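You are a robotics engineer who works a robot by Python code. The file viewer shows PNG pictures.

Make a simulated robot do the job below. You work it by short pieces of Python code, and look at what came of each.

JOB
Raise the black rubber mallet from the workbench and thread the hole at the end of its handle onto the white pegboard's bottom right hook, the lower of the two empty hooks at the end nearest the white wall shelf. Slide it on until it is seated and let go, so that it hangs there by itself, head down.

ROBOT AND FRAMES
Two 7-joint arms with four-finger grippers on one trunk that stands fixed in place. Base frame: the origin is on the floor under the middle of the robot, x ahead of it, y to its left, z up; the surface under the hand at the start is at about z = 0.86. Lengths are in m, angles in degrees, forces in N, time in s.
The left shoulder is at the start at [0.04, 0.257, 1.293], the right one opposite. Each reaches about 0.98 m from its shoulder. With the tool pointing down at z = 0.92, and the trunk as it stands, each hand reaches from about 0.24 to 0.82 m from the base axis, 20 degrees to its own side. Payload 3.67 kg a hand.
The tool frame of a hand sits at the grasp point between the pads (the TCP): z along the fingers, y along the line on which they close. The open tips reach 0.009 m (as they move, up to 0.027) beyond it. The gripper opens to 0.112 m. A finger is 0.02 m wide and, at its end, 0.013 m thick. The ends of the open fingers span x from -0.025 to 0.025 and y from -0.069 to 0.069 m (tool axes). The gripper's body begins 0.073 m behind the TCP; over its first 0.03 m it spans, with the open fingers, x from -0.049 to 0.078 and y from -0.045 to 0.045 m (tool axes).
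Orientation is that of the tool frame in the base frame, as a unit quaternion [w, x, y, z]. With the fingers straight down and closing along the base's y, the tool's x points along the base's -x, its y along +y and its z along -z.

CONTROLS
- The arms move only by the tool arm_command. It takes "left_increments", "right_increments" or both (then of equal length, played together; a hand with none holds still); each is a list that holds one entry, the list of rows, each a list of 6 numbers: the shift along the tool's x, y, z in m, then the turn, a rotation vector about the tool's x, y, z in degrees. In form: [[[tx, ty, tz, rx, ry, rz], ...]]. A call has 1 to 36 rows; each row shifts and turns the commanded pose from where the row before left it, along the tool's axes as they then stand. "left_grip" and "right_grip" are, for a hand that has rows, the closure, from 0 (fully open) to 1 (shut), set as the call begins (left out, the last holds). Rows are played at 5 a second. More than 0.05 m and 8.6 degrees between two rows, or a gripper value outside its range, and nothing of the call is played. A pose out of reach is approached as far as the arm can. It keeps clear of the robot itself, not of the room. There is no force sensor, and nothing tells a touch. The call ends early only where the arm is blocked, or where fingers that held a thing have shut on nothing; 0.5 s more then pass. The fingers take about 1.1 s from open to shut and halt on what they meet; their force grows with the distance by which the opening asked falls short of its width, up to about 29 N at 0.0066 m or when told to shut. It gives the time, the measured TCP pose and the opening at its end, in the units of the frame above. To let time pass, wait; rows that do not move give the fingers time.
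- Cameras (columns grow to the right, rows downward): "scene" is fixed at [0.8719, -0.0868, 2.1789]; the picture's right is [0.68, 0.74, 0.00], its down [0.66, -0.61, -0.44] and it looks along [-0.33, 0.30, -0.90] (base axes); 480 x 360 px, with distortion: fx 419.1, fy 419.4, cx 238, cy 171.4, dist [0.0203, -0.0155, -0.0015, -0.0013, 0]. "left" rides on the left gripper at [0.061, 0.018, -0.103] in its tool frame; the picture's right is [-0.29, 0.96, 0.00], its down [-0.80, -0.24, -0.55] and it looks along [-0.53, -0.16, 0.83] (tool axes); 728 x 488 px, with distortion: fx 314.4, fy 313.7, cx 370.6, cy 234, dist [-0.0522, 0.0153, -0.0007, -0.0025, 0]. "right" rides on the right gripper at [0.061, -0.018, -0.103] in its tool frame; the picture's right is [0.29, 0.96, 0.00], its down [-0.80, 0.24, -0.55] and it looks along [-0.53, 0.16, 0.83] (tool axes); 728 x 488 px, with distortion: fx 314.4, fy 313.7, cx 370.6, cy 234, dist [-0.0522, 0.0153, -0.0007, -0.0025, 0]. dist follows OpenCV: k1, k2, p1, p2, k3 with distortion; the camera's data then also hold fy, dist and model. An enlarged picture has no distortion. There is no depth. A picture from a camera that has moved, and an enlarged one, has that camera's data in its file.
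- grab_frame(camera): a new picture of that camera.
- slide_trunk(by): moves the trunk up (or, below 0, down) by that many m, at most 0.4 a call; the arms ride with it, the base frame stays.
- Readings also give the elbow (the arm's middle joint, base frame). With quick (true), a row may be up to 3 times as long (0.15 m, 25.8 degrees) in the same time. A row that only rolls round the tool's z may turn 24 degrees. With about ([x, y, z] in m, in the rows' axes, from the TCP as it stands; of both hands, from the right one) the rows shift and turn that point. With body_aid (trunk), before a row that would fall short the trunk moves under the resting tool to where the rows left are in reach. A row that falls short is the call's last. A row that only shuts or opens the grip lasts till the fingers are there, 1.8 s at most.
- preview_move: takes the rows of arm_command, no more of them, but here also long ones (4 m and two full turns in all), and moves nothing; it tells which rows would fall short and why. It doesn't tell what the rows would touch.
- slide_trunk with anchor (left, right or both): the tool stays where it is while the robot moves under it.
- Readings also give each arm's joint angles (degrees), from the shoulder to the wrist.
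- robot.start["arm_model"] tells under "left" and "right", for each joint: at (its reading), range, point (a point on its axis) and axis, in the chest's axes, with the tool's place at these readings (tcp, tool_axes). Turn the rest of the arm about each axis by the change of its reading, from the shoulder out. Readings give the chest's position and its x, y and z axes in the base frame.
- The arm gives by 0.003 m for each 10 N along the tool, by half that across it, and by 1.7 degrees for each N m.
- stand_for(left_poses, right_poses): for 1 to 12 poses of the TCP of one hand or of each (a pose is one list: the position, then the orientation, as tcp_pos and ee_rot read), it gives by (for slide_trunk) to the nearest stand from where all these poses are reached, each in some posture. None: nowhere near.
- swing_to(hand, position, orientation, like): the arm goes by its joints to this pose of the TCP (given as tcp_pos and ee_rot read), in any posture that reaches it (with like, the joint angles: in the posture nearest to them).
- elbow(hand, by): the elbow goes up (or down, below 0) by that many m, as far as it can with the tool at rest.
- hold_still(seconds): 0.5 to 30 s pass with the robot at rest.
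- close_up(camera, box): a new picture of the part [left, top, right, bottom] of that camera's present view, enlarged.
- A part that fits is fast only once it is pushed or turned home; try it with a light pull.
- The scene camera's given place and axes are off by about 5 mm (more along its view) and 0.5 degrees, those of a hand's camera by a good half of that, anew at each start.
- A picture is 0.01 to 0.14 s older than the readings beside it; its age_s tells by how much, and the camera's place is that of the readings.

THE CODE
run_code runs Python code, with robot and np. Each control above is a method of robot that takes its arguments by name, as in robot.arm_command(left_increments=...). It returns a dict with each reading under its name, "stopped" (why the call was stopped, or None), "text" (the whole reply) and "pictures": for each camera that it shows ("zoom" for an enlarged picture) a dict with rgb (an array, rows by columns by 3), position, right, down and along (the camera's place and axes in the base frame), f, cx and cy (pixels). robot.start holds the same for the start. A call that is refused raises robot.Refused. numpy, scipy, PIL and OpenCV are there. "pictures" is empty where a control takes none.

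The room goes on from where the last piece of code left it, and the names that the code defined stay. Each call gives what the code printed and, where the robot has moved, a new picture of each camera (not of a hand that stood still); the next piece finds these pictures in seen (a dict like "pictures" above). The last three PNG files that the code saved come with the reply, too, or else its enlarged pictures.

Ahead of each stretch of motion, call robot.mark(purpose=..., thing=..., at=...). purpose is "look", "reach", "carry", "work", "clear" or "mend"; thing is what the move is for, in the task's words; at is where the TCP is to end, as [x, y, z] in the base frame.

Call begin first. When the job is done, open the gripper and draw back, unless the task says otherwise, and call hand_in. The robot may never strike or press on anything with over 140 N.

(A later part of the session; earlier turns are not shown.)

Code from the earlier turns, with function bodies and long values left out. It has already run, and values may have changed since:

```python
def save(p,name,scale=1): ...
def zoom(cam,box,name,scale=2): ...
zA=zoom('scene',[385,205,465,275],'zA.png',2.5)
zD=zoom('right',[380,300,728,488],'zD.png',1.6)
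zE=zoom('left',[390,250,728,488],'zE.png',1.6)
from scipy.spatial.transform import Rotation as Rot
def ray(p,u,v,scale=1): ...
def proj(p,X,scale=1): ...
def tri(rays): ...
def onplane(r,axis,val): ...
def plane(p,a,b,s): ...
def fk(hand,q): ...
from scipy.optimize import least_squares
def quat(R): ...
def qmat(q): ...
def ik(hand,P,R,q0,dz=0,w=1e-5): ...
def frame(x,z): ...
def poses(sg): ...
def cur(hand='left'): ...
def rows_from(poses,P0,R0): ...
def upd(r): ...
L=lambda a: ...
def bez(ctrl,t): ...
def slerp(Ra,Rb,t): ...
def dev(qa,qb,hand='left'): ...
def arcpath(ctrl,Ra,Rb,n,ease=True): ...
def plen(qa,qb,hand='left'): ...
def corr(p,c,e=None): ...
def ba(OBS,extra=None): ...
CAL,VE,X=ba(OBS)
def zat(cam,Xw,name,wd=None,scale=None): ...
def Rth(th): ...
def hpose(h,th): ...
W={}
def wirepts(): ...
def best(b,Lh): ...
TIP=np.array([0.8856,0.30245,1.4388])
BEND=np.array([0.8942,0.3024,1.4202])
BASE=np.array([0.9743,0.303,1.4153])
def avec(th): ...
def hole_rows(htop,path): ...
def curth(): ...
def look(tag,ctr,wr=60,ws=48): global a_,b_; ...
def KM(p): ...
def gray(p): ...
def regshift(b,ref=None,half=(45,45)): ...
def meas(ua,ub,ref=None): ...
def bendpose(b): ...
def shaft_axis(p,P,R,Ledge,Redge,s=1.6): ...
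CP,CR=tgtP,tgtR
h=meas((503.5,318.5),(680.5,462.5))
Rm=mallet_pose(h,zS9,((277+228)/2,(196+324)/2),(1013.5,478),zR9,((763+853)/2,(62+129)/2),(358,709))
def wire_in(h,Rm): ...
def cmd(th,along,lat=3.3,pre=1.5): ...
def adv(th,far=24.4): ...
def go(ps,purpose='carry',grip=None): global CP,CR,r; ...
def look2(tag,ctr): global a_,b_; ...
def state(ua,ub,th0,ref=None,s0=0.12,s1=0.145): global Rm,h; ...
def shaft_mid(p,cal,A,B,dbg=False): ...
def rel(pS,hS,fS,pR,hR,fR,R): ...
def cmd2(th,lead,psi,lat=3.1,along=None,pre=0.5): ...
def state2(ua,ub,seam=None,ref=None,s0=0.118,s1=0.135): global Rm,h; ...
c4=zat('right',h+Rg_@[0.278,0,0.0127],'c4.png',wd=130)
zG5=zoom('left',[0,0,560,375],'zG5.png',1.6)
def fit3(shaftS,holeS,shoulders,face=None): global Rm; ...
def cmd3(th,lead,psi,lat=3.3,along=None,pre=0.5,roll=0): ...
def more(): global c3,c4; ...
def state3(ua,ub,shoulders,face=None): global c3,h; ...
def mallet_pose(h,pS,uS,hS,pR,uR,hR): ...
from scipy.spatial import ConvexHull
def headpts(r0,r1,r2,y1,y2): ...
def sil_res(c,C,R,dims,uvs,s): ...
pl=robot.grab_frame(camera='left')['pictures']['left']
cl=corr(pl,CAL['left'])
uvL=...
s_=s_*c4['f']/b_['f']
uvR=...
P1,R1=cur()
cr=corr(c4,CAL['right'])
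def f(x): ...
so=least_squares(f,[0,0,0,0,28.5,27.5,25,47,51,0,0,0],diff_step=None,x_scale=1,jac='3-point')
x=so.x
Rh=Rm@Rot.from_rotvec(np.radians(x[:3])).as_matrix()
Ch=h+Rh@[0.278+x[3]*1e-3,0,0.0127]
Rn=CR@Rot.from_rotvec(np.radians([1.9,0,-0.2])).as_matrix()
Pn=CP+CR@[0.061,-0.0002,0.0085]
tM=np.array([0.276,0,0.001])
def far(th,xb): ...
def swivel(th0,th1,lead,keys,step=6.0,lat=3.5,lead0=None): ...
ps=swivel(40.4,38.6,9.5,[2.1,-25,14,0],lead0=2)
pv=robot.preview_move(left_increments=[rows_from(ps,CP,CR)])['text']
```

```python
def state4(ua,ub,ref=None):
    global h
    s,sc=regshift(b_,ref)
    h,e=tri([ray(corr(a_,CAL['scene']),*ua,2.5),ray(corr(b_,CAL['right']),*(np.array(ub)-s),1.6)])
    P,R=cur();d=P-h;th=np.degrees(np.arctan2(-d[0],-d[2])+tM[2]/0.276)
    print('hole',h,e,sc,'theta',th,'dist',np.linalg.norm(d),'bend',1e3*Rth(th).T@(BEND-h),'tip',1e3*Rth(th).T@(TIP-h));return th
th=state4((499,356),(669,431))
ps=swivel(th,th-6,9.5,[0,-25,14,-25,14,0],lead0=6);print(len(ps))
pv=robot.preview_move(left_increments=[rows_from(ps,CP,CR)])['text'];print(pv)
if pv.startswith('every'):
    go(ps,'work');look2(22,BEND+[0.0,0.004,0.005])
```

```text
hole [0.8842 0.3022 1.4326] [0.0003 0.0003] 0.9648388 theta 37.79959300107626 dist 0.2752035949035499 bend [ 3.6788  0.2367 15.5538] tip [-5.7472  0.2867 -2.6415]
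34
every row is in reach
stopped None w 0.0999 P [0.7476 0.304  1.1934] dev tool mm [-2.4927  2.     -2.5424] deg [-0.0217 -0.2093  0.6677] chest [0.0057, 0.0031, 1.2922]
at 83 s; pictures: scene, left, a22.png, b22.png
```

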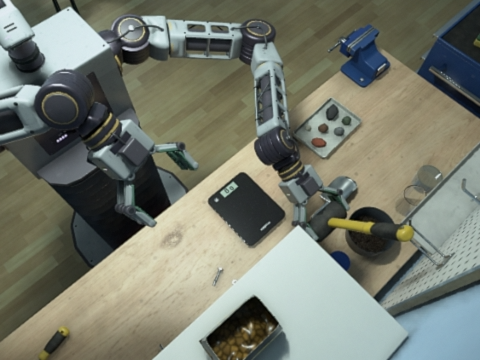

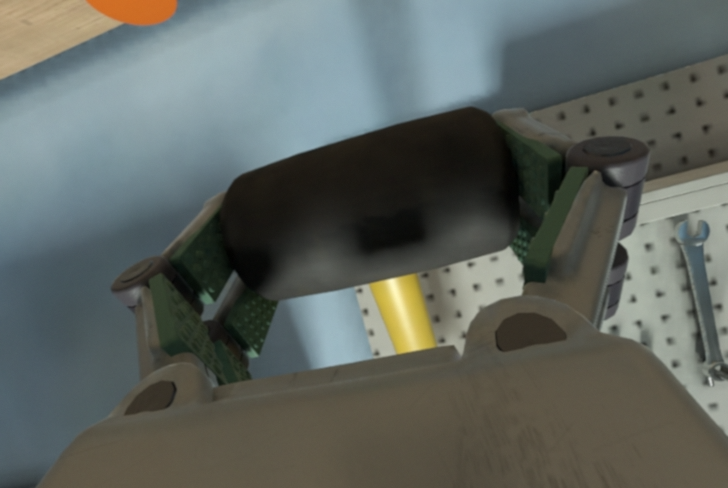

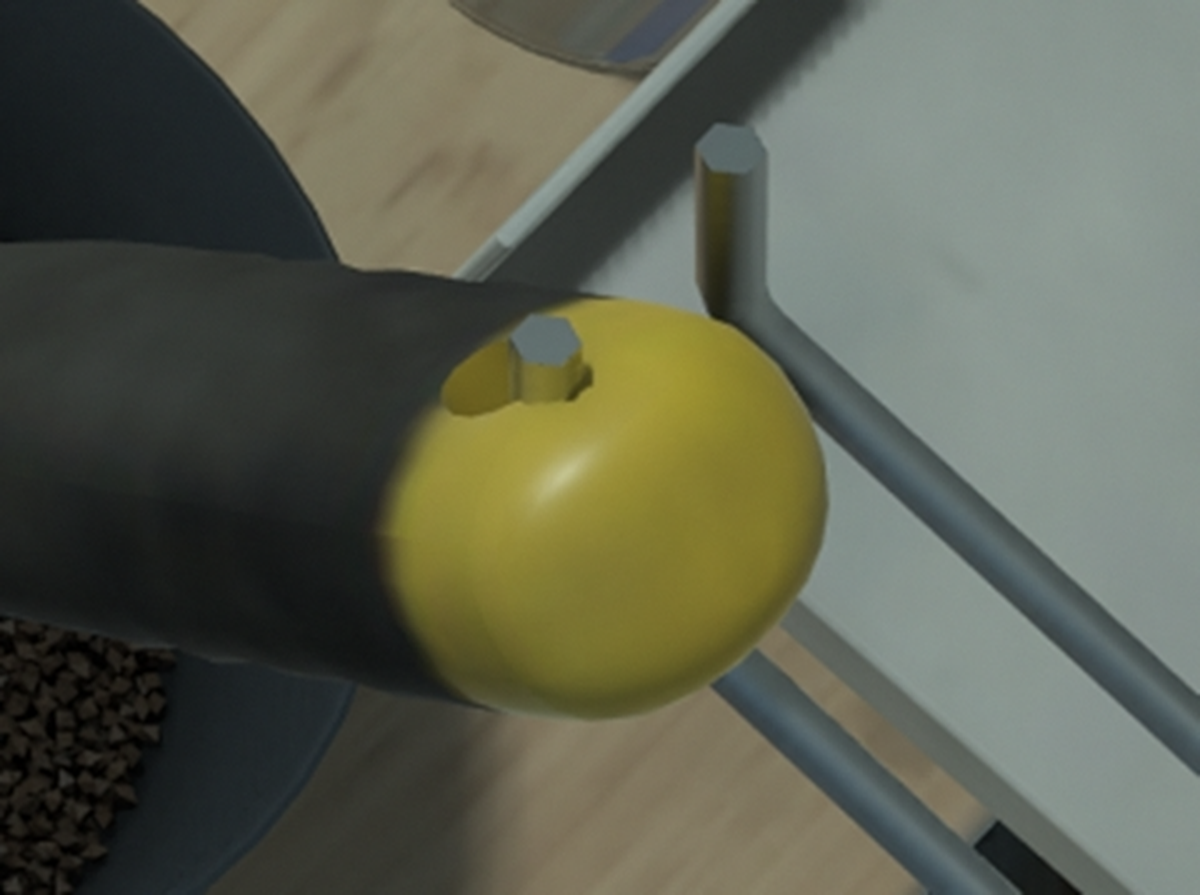

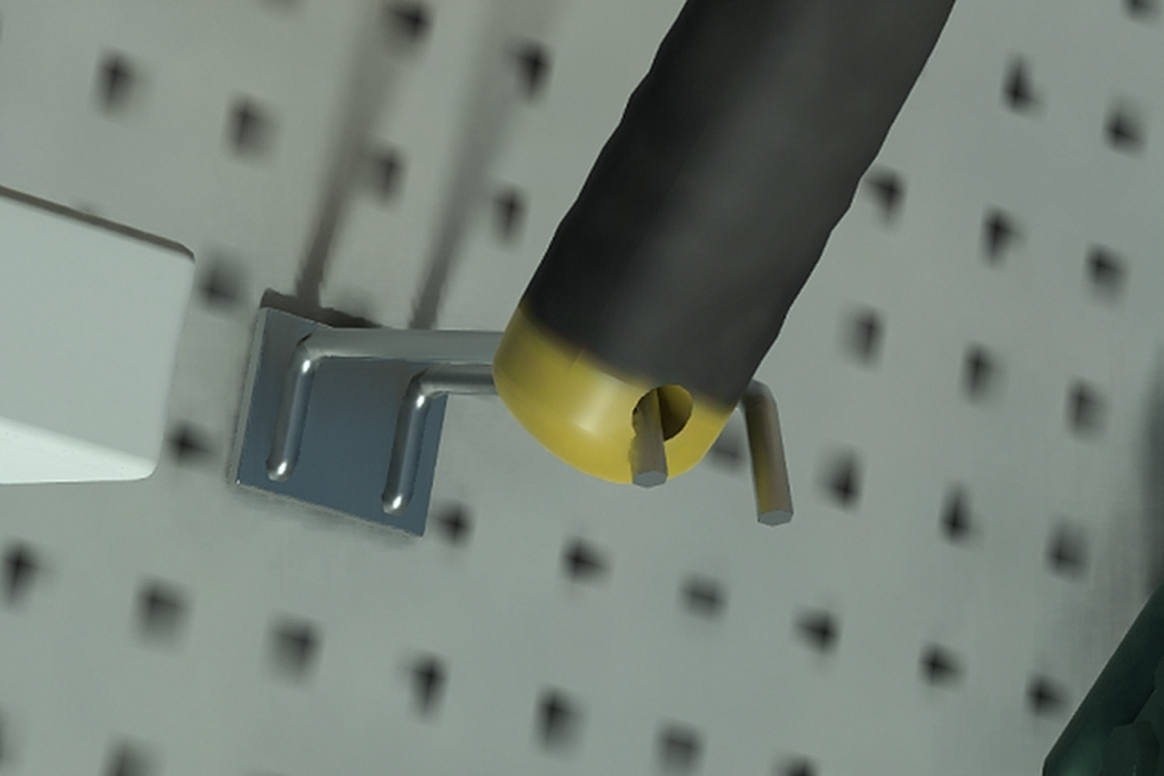

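```python
tM=np.array([0.2755,0,0.002])
th=state4((501,377),(662,414))
def rims(th,a0=3.8,a1=23.3,xw=-4.75):
    t=np.radians(th-3.5);s=np.radians(65-th)
    # (xb-xw)cos t+(ab-a1) sin t=2.4 ; (xb-xw)cos s-(ab-a0) sin s=2.4
    xb,ab=np.linalg.solve([[np.cos(t),np.sin(t)],[np.cos(s),-np.sin(s)]],[2.4+a1*np.sin(t),2.4-a0*np.sin(s)])
    return xb+xw,ab
for t in (40.4,37.8,34,th,26,22,18,14,10,6,3.5): print(t,np.round(rims(t),2))
```

```text
hole [0.8853 0.3024 1.43  ] [0.0003 0.0003] 0.9744613 theta 30.619901043691794 dist 0.27372631953838394 bend [ 3.8691 -0.0253 12.6239] tip [-7.7571  0.0247 -4.2507]
40.4 [ 3.57 16.21]
37.8 [ 3.75 15.09]
34 [ 3.84 13.44]
30.619901043691794 [ 3.75 11.97]
26 [ 3.36 10.  ]
22 [2.78 8.36]
18 [1.99 6.81]
14 [1.01 5.38]
10 [-0.15  4.09]
6 [-1.46  2.98]
3.5 [-2.35  2.37]
at 83 s; pictures: none, as the robot has not moved
```

```python
tM=np.array([0.2752,0,0.002])
def swivel2(th0,th1,lead,keys,step=6.0):
    psis=[]
    for a,b in zip(keys[:-1],keys[1:]):
        n=int(np.ceil(abs(b-a)/step))+1;w=np.ones(n);w[[0,-1]]=0.5
        psis+=list(a+(b-a)*np.cumsum(w)/w.sum())
    k=np.linspace(0,1,len(psis)+1)[1:];ths=th0+(th1-th0)*(0.7*k+0.3*k*k)
    return [cmd3(t,lead,p,*rims(t),0.3) for t,p in zip(ths,psis)]
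ps=swivel2(th,23.5,4,[0,-22,11,0])
pv=robot.preview_move(left_increments=[rows_from(ps,CP,CR)])['text'];print(pv)
if pv.startswith('every'):
    go(ps,'work');look2(23,BEND+[0.0,0.004,0.003])
```

```text
every row is in reach
stopped None w 0.0999 P [0.7794 0.3033 1.1756] dev tool mm [-2.0634  1.3    -4.7924] deg [-0.7054 -0.1312  0.5967] chest [0.0042, 0.001, 1.2921]
at 86 s; pictures: scene, left, a23.png, b23.png
```

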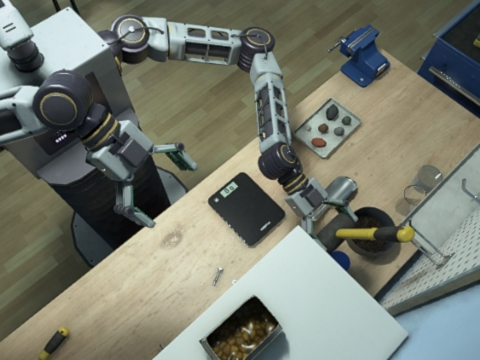

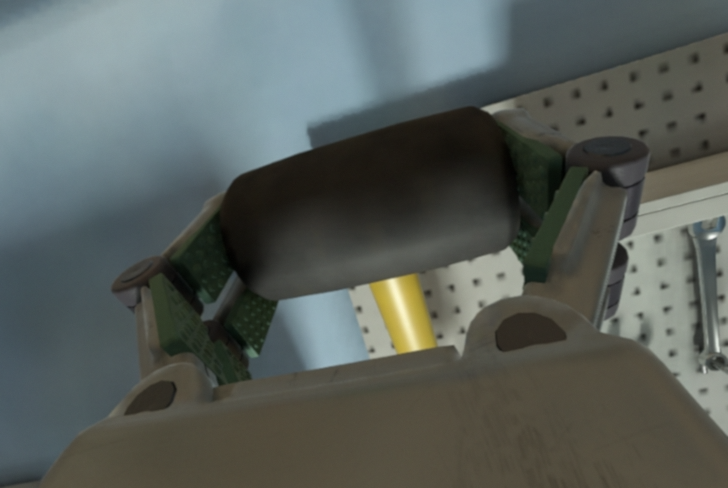

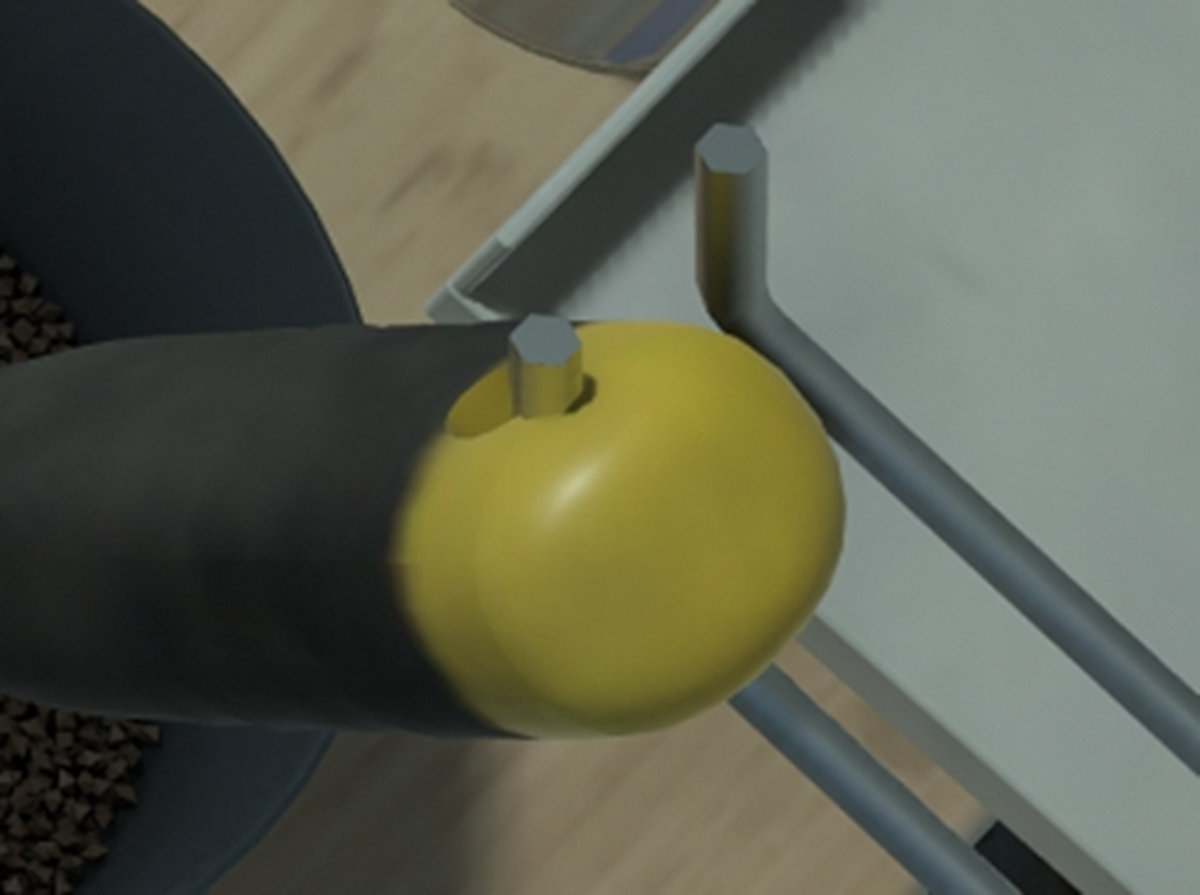

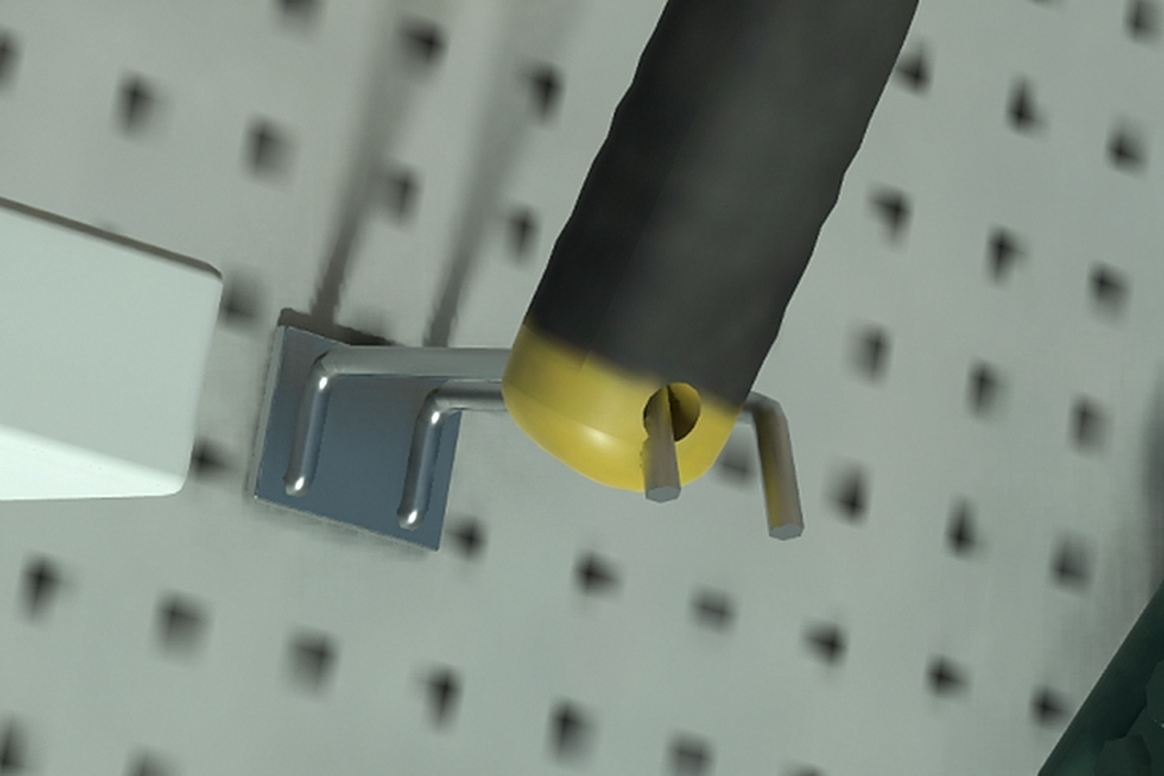

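```python
th=state4((505,398),(671.5,412.5))
ps=swivel2(th,16.5,3,[0,-20,9,0])
pv=robot.preview_move(left_increments=[rows_from(ps,CP,CR)])['text'];print(pv)
if pv.startswith('every'):
    go(ps,'work');look2(24,BEND+[0.0,0.004,0.003])
```

```text
hole [0.8866 0.3027 1.4273] [0.0003 0.0003] 0.9662043 theta 23.480214032929368 dist 0.2736216874398963 bend [ 3.5272 -0.2703  9.8205] tip [-10.1062  -0.2203  -5.4783]
every row is in reach
stopped None w 0.0999 P [0.8157 0.3022 1.1621] dev tool mm [-3.7816  0.2    -0.7268] deg [-0.0237 -0.4481  0.1604] chest [0.0051, 0.0008, 1.2919]
at 89 s; pictures: scene, left, a24.png, b24.png
```

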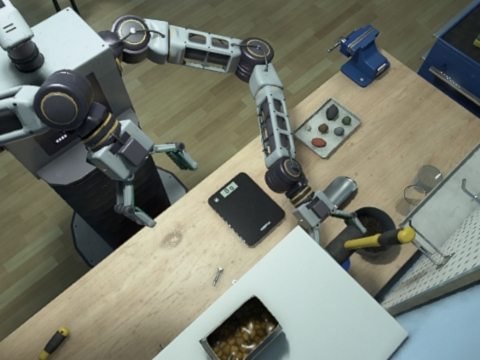

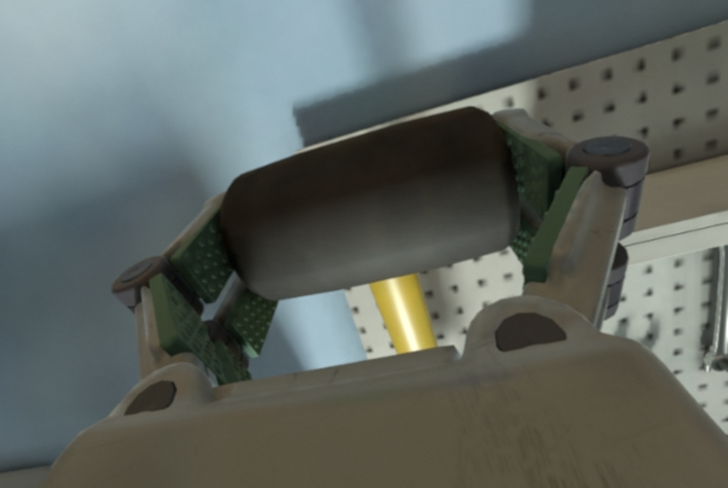

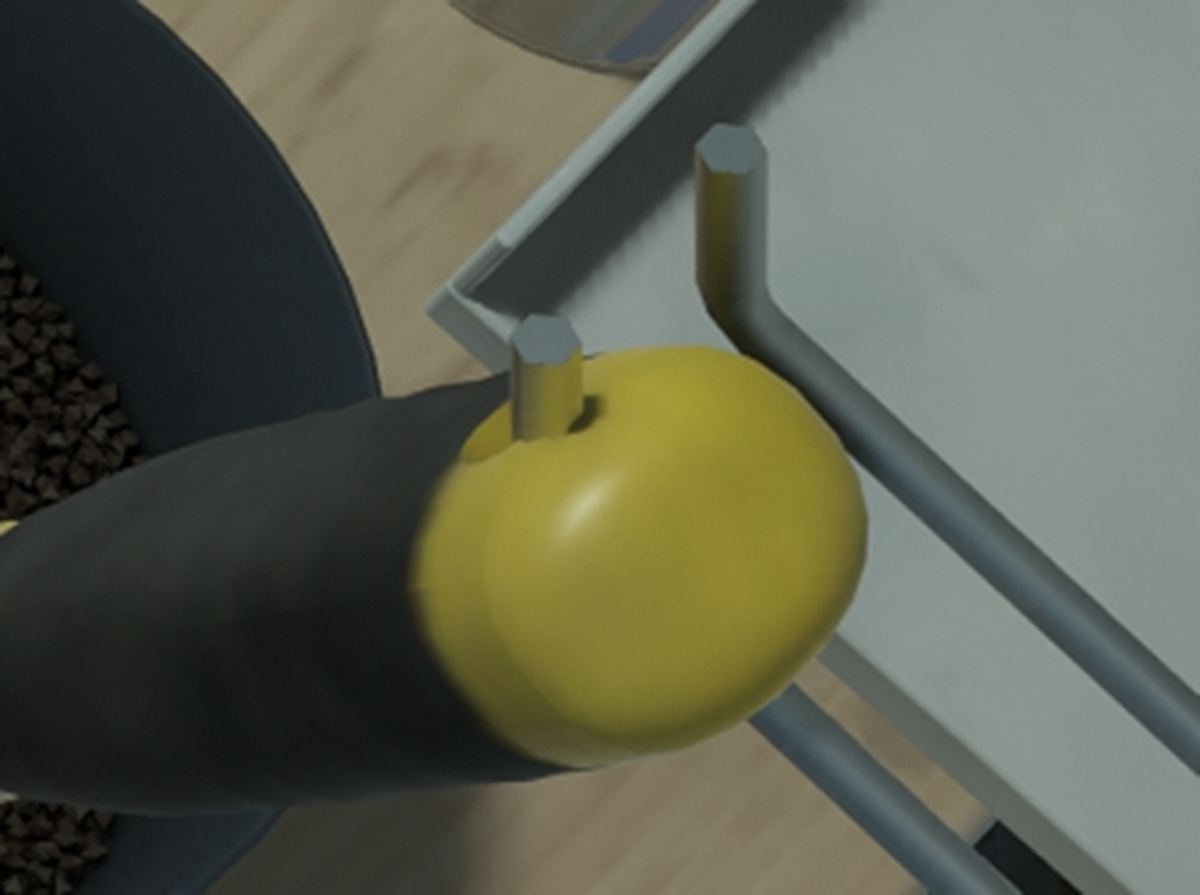

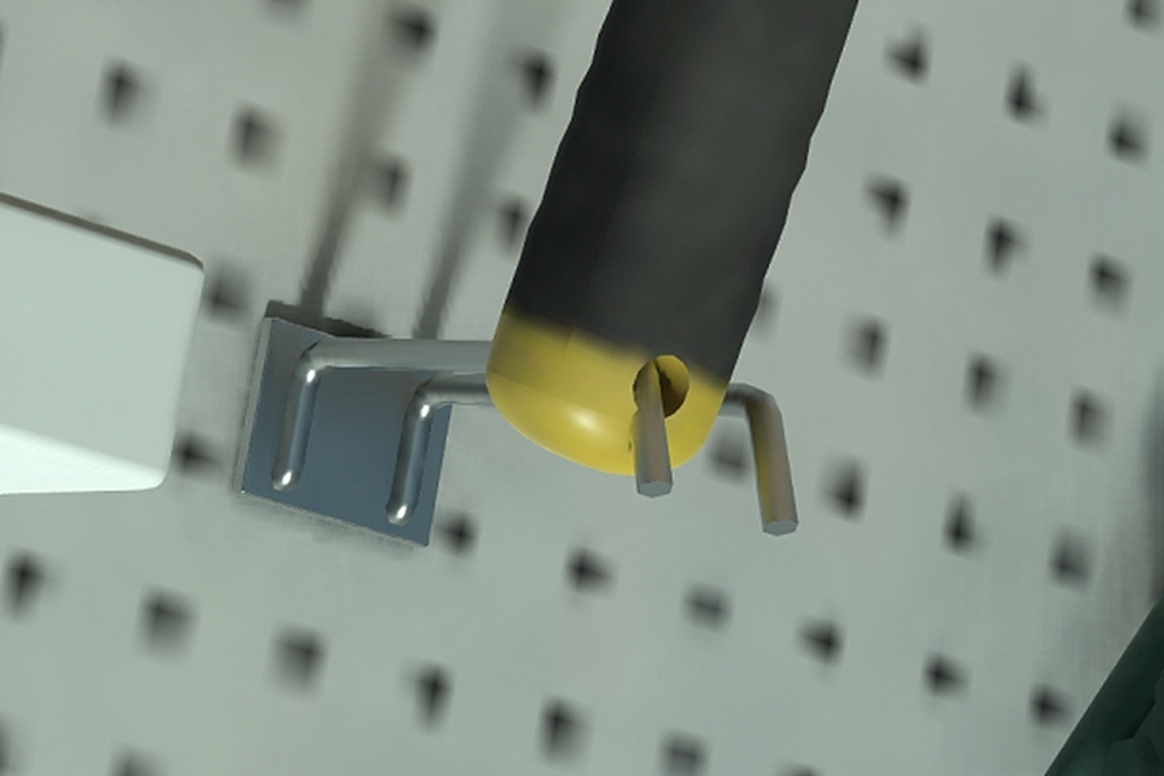

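```python
th=state4((517,427),(661,387))
tM=np.array([0.2735,0,0.002])
sd=(BASE-BEND)/np.linalg.norm(BASE-BEND)
def onshank(s,th,dz=0.0,dy=0.0):
    R=Rth(th);c=BEND+sd*s*1e-3+[0,dy*1e-3-0.0004,dz*1e-3];return c+R@(tM-[0,0,0.0127]),R
ps=[cmd3(14.5,0,0,1.8,5.5,0.3),cmd3(12,0,0,1.4,4.3,0.3),onshank(10.5,9,-0.3),onshank(13,6.3,-0.2),onshank(16,4.5),onshank(19,3.7),onshank(21,3.5)]
pv=robot.preview_move(left_increments=[rows_from(ps+[onshank(62,2.3)],CP,CR)])['text'];print(pv,ps[-1][0])
if pv.startswith('every'):
    go(ps,'carry');look2(25,BEND+[0.012,0.004,0.003])
```

```text
hole [0.8887 0.3031 1.4243] [0.0003 0.0003] 0.96269244 theta 15.970638729502395 dist 0.2721326410987096 bend [ 2.3869 -0.7392  6.4272] tip [-13.1289  -0.6892  -6.9585]
every row is in reach [0.8878 0.3022 1.1466]
stopped None w 0.0999 P [0.8856 0.3024 1.1472] dev tool mm [-0.4844  0.243  -2.2171] deg [ 0.3239 -1.0691  0.0099] chest [0.0055, 0.0009, 1.292]
at 91 s; pictures: scene, left, a25.png, b25.png
```

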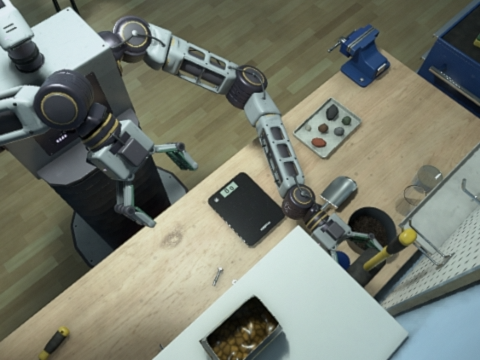

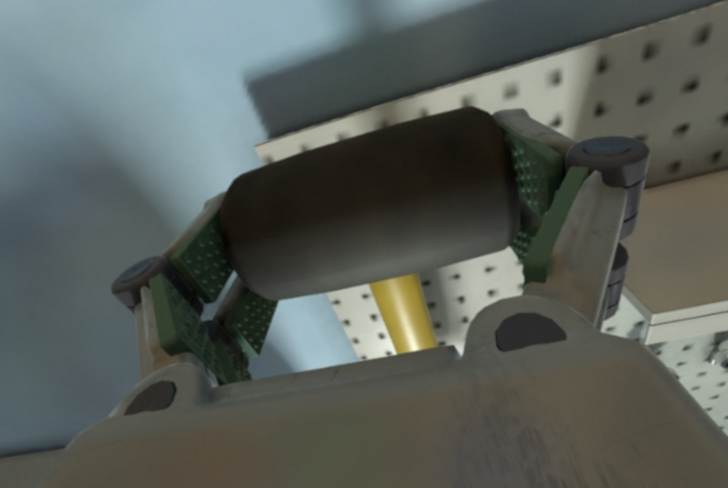

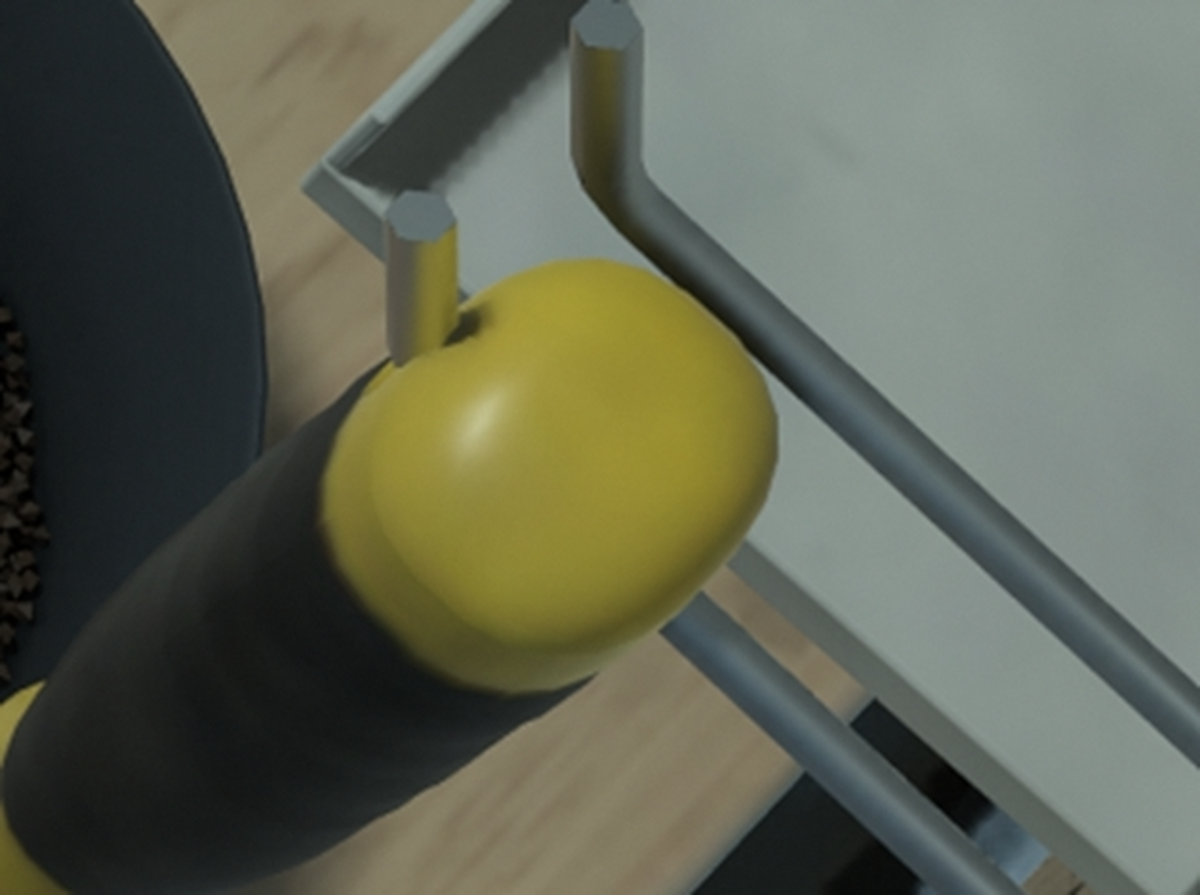

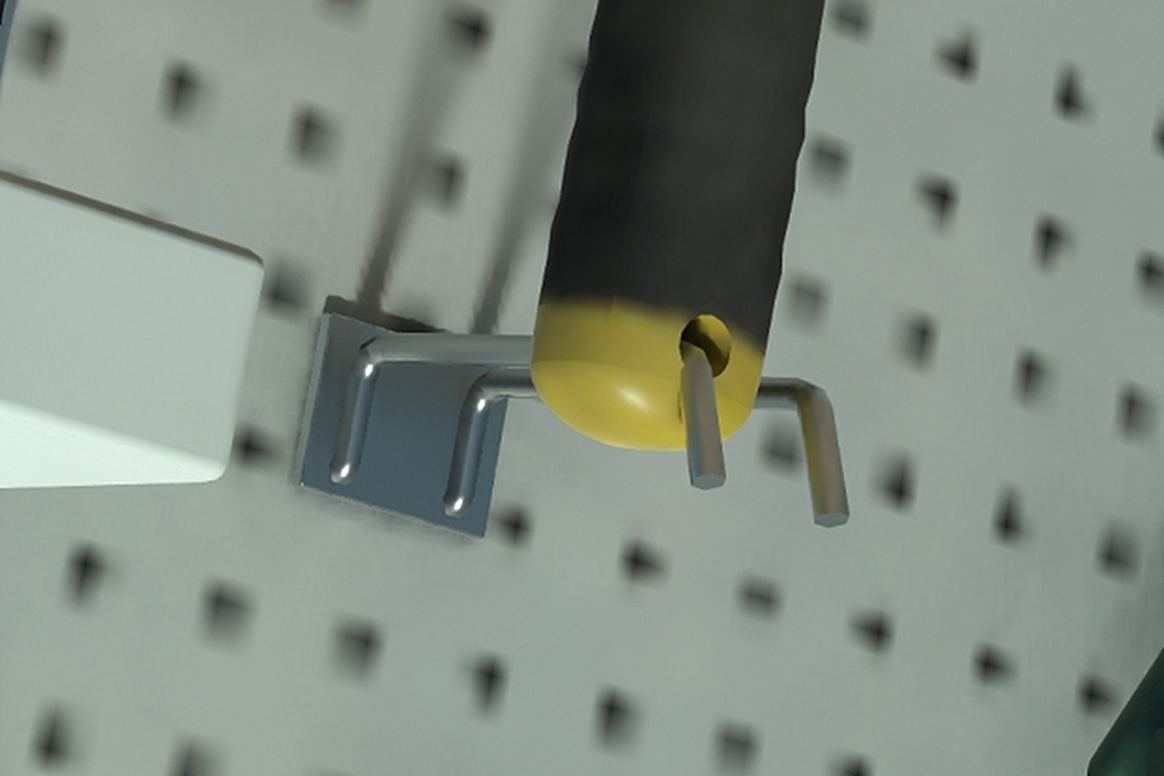

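```python
def state5(ub,ref=None,y=0.3026):
    s,sc=regshift(b_,ref)
    hh=onplane(ray(corr(b_,CAL['right']),*(np.array(ub)-s),1.6),1,y);t=(hh-BEND)@sd
    P,R=cur();print('hole mouth',hh,sc,'along shank',1e3*t,'above wire',1e3*(hh-BEND-t*sd)[2],'in tool',R.T@(hh-P),'in cmd',CR.T@(hh-CP));return hh
state5((705.5,346))
ps=[onshank(21,3.5,1.2),onshank(22,3.5,2.2),onshank(25,3.5,2.7),onshank(28,3.5,2.7)]
go(ps,'carry');look2(26,BEND+[0.018,0.004,0.003])
```

```text
hole mouth [0.8906 0.3026 1.4195] 0.96885824 along shank -3.5470323196722244 above wire -0.8906865205085489 in tool [-0.2723  0.0002 -0.0066] in cmd [-0.2726  0.0004 -0.0138]
stopped None w 0.0999 P [0.8946 0.3013 1.1476] dev tool mm [ 1.2618 -0.9093 -0.0933] deg [ 0.2454  0.2266 -0.0735] chest [0.0068, 0.0009, 1.2919]
at 92 s; pictures: scene, left, a26.png, b26.png
```

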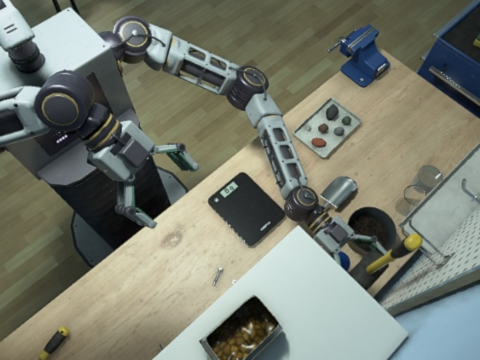

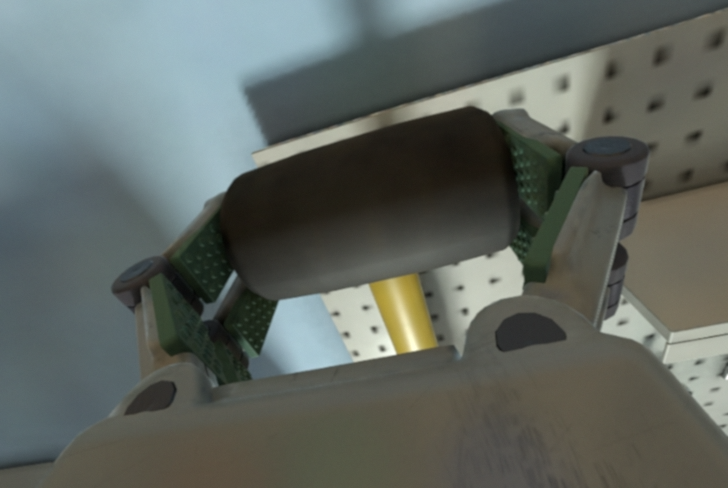

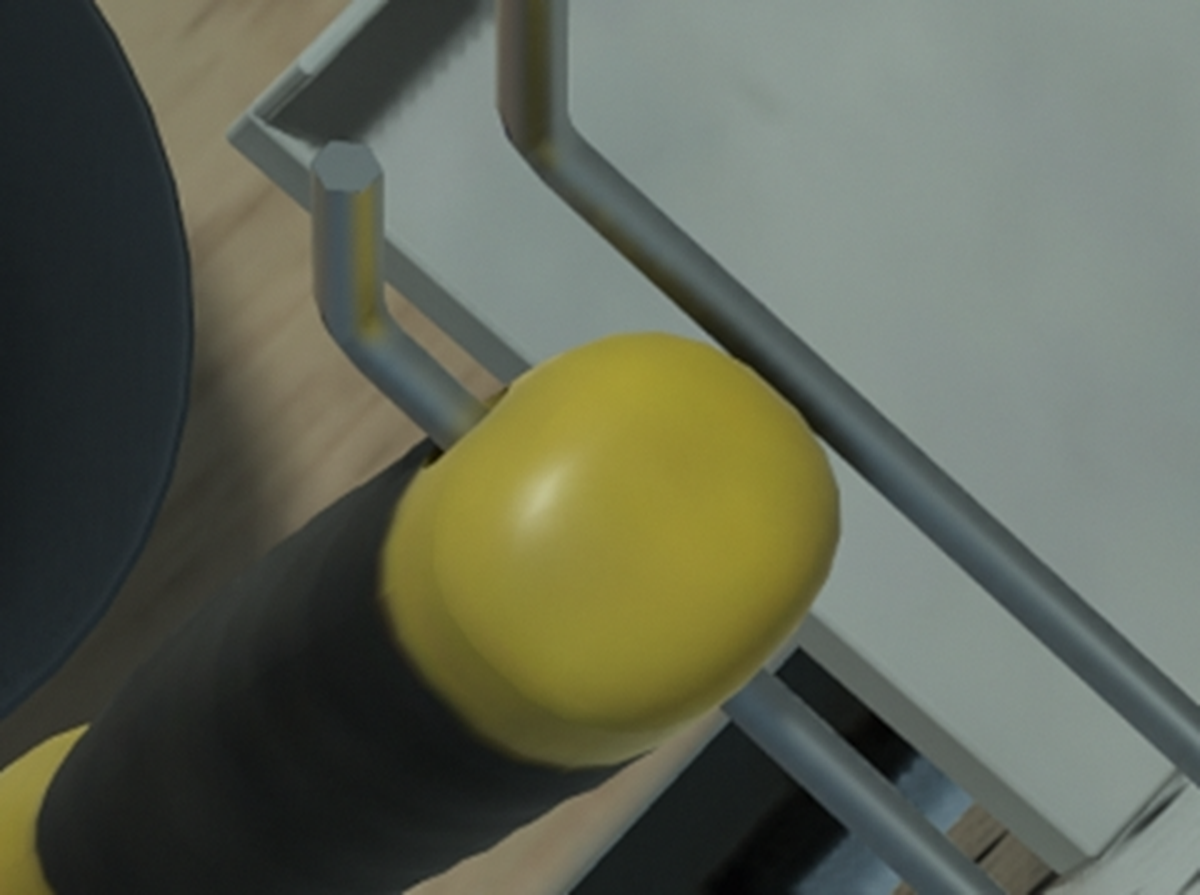

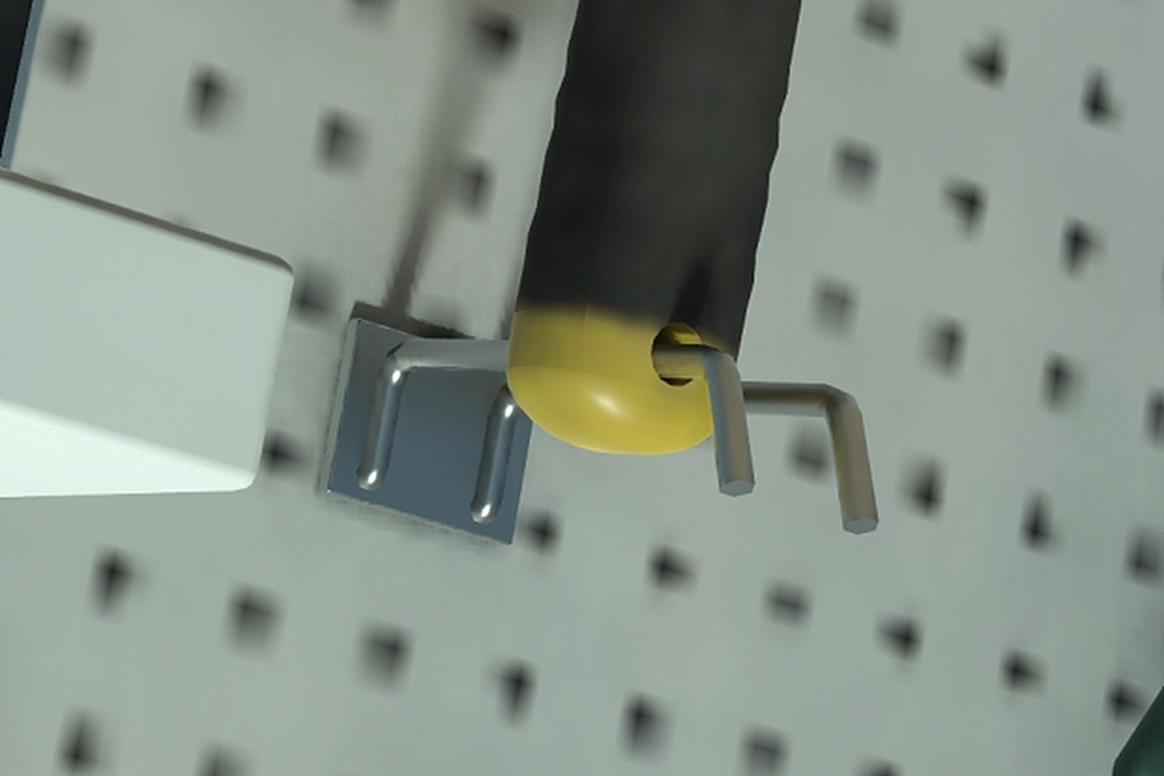

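```python
regshift.__defaults__=(None,(30,45));REF=W['plr']+[0,0.002,-0.005]
s,sc=regshift(b_,REF)
h,e=tri([ray(corr(a_,CAL['scene']),465,427,2.5),ray(corr(b_,CAL['right']),*(np.array((677,354.5))-s),1.6)]);print(h,e,sc)
t=(h-BEND)@sd;print('along',t*1e3,'offset',1e3*(h-BEND-t*sd));P,R=cur();print('in tool',R.T@(h-P),'in cmd',CR.T@(h-CP))
cl=corr(seen['left'],CAL['left'])
print('board corner',tri([ray(cl,251,152),ray(corr(zG5,CAL['left']),815,150,1.6),ray(corr(zE,CAL['left']),72,244,1.6),ray(corr(zD,CAL['right']),57,244,1.6)]))
print('tray side', onplane(ray(cl,668,333),0,0.888), 'TCP',P)
c6=zat('right',P+[0,0,0.05],'c6.png',wd=240)
```

```text
[0.9046 0.3033 1.4188] [0.0005 0.0005] 0.9841319
along 10.48946994346596 offset [-0.0502  0.8704 -0.7137]
in tool [-0.2713  0.0017 -0.0076] in cmd [-0.2701  0.0011 -0.0067]
board corner (array([0.9781, 0.2331, 1.1188]), array([0.0012, 0.0015, 0.0019, 0.0026]))
tray side [0.888  0.4224 1.2368] TCP [0.8946 0.3013 1.1476]
at 92 s; pictures: c6.png
```

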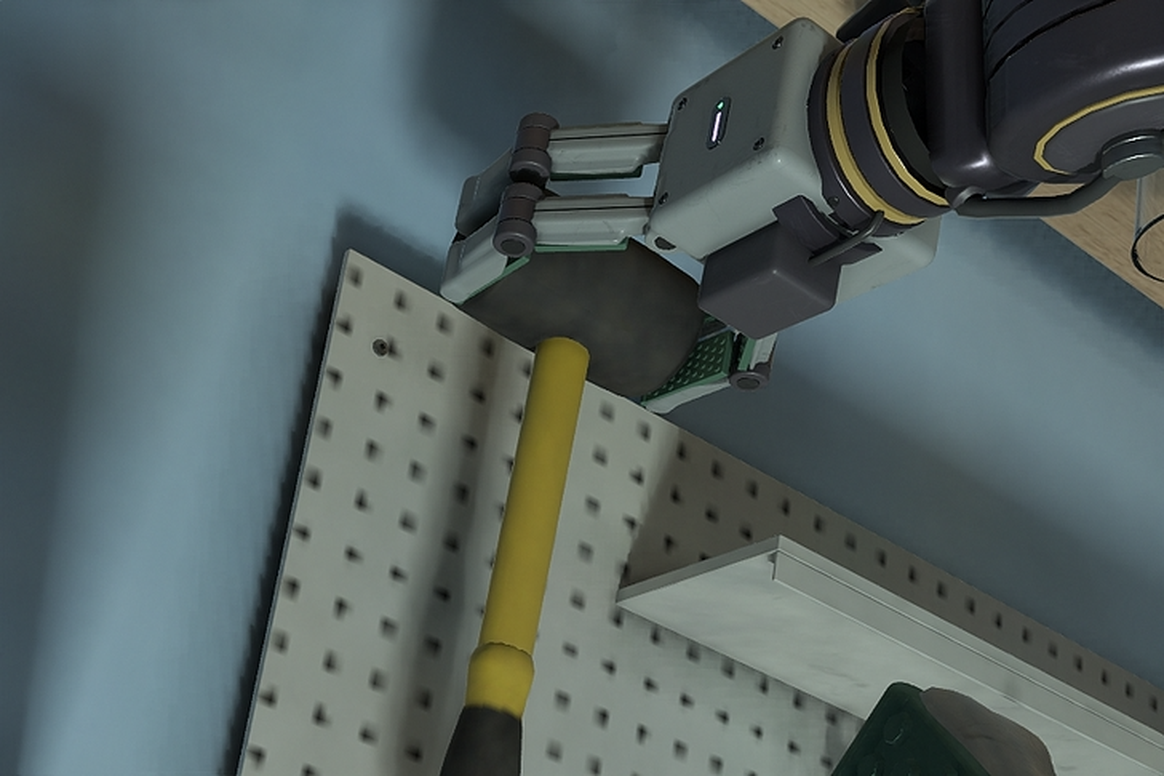

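```python
ps=[onshank(s_,3.5,3.2,-0.4) for s_ in (31,37,44,51,58,63,66)]
pv=robot.preview_move(left_increments=[rows_from(ps,CP,CR)])['text'];print(pv,ps[-1][0])
if pv.startswith('every'):
    go(ps,'carry');a_=zat('scene',BEND+[0.045,0.004,0],'a27.png',wd=70);b_=zat('right',BEND+[0.04,0.004,0],'b27.png',wd=90)
    c6=zat('right',cur()[0]+[0,0,0.05],'c6.png',wd=200)
```

```text
every row is in reach [0.9327 0.3021 1.147 ]
stopped None w 0.0999 P [0.9322 0.3021 1.1447] dev tool mm [ 2.3596  0.0066 -0.3548] deg [0.1619 0.0646 0.0049] chest [0.0067, 0.0008, 1.2919]
at 94 s; pictures: scene, left, a27.png, b27.png, c6.png
```

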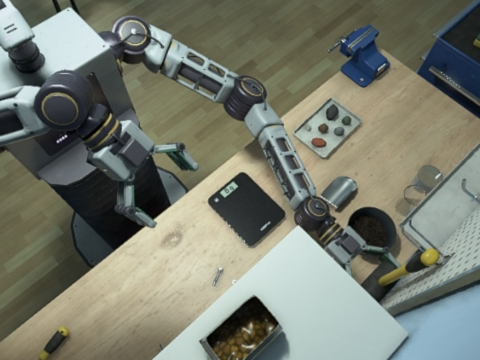

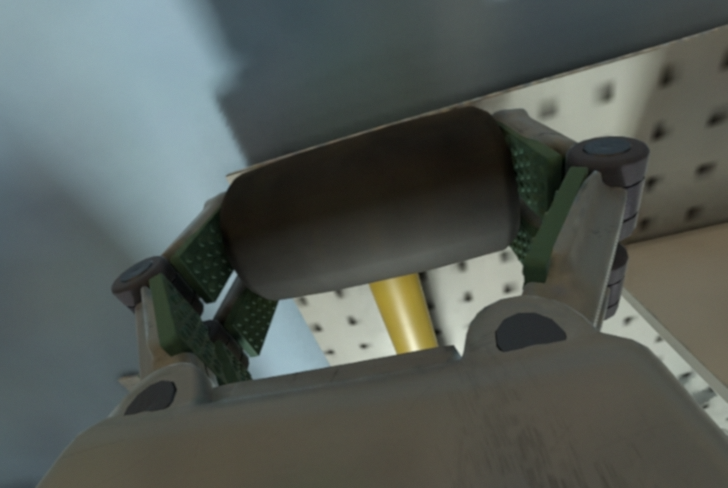

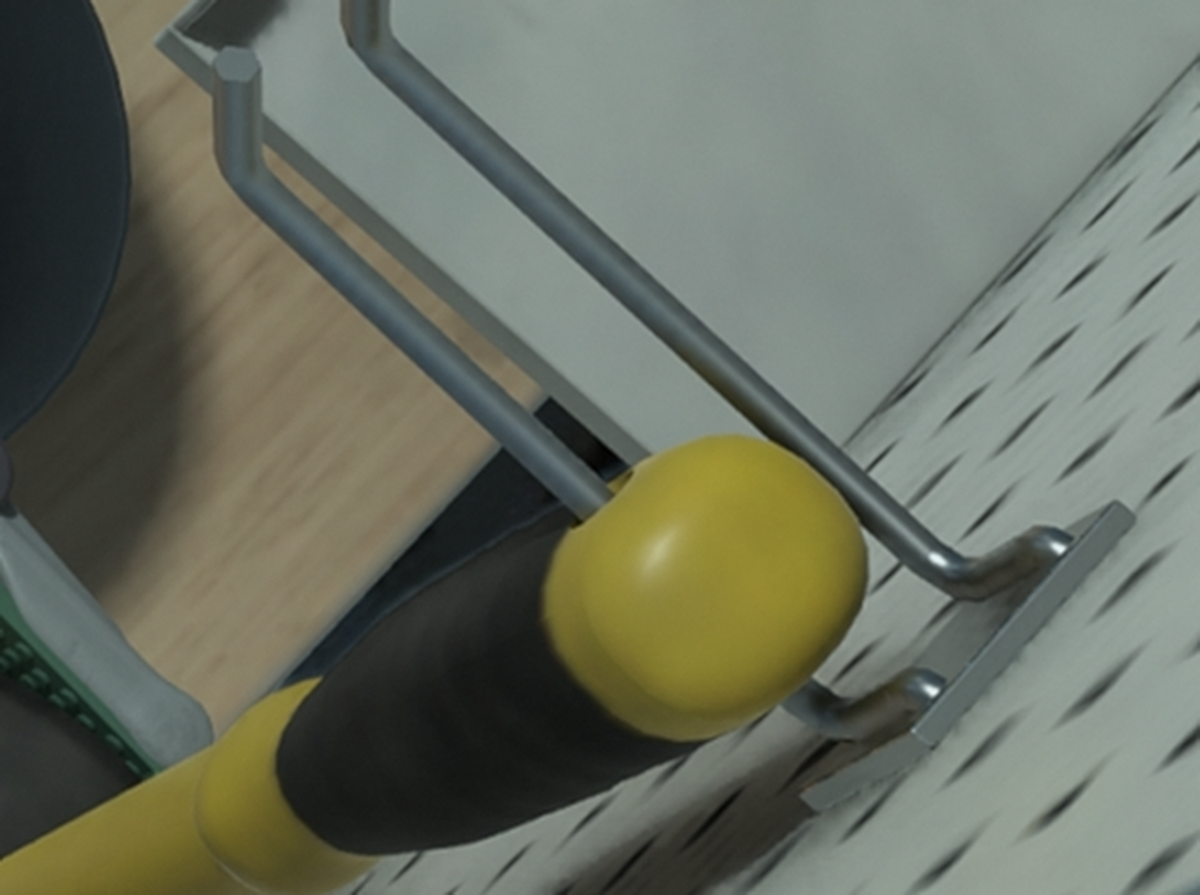

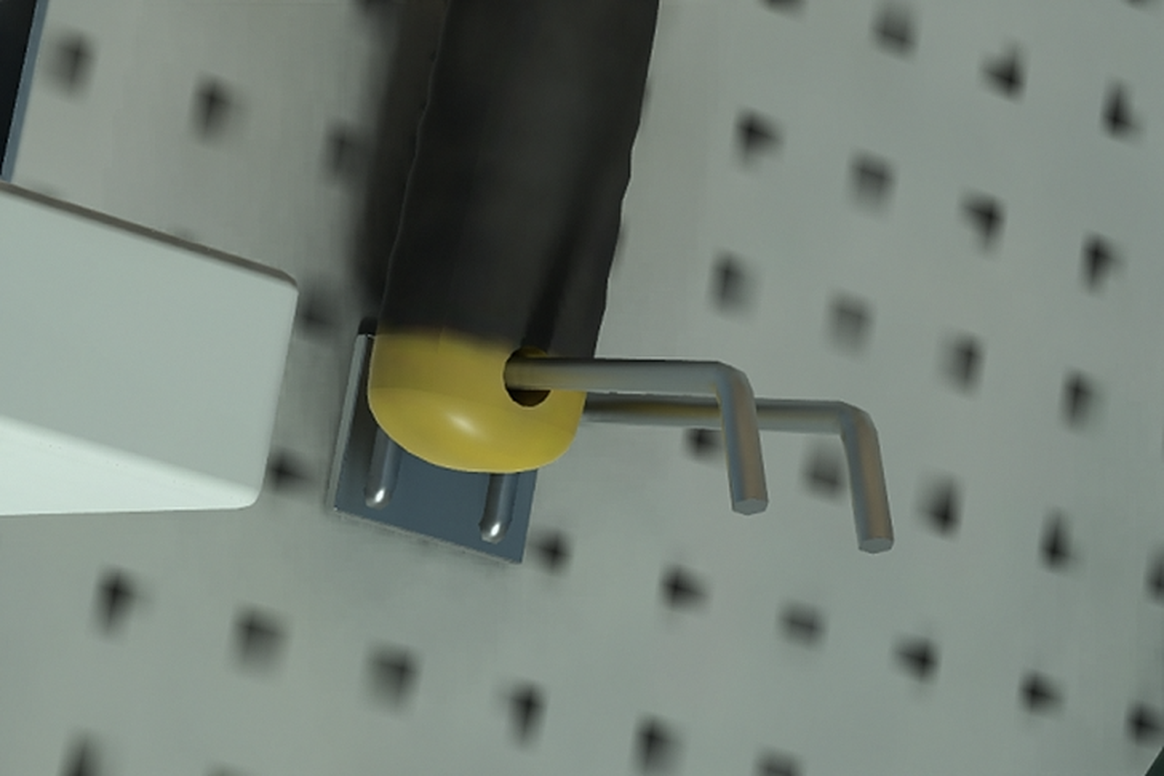

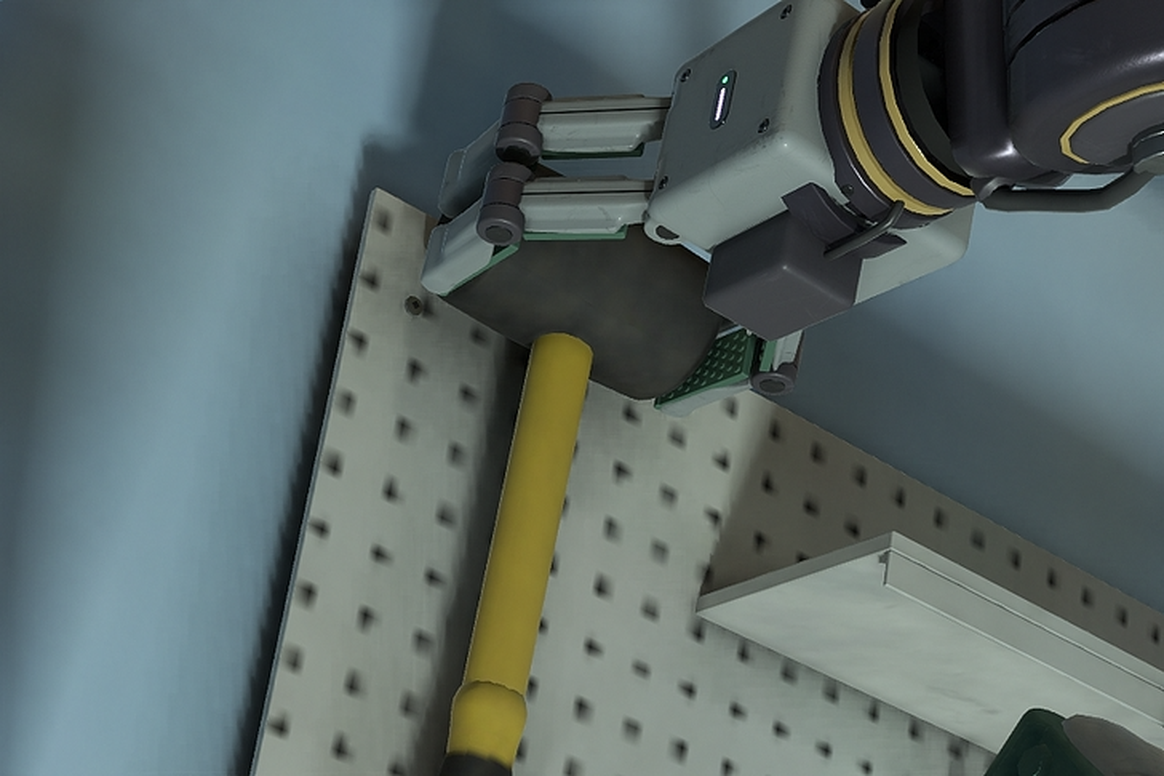

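```python
cb=corr(b_,CAL['right']);s=np.array((749.5,506))-proj(cb,W['tip1'],1.6)
h,e=tri([ray(corr(a_,CAL['scene']),603,498,2.5),ray(cb,*(np.array((527.5,378))-s),1.6)]);t=(h-BEND)@sd;print(h,e,'along',t*1e3,'offset',1e3*(h-BEND-t*sd))
go([onshank(67,3.5,1.6,-0.5),onshank(67,3.5,0.2,-0.5)],'carry')
go([(CP,CR)],'clear',grip=0.0)
b_=zat('right',BEND+[0.04,0.004,0],'b28.png',wd=90)
```

```text
[0.9426 0.3033 1.4178] [0.0001 0.0001] along 48.44448547747105 offset [0.0332 0.5227 0.607 ]
stopped None w 0.0999 P [0.933  0.3025 1.145 ] dev tool mm [-0.9831  0.4991 -0.7577] deg [0.1619 0.0646 0.0049] chest [0.0066, 0.0009, 1.2918]
stopped None w 0.1118 P [0.9331 0.3033 1.1447] dev tool mm [-0.6898  1.2991 -0.6396] deg [ 0.329   0.1482 -0.1521] chest [0.0063, 0.0008, 1.2918]
at 96 s; pictures: scene, left, b28.png
```

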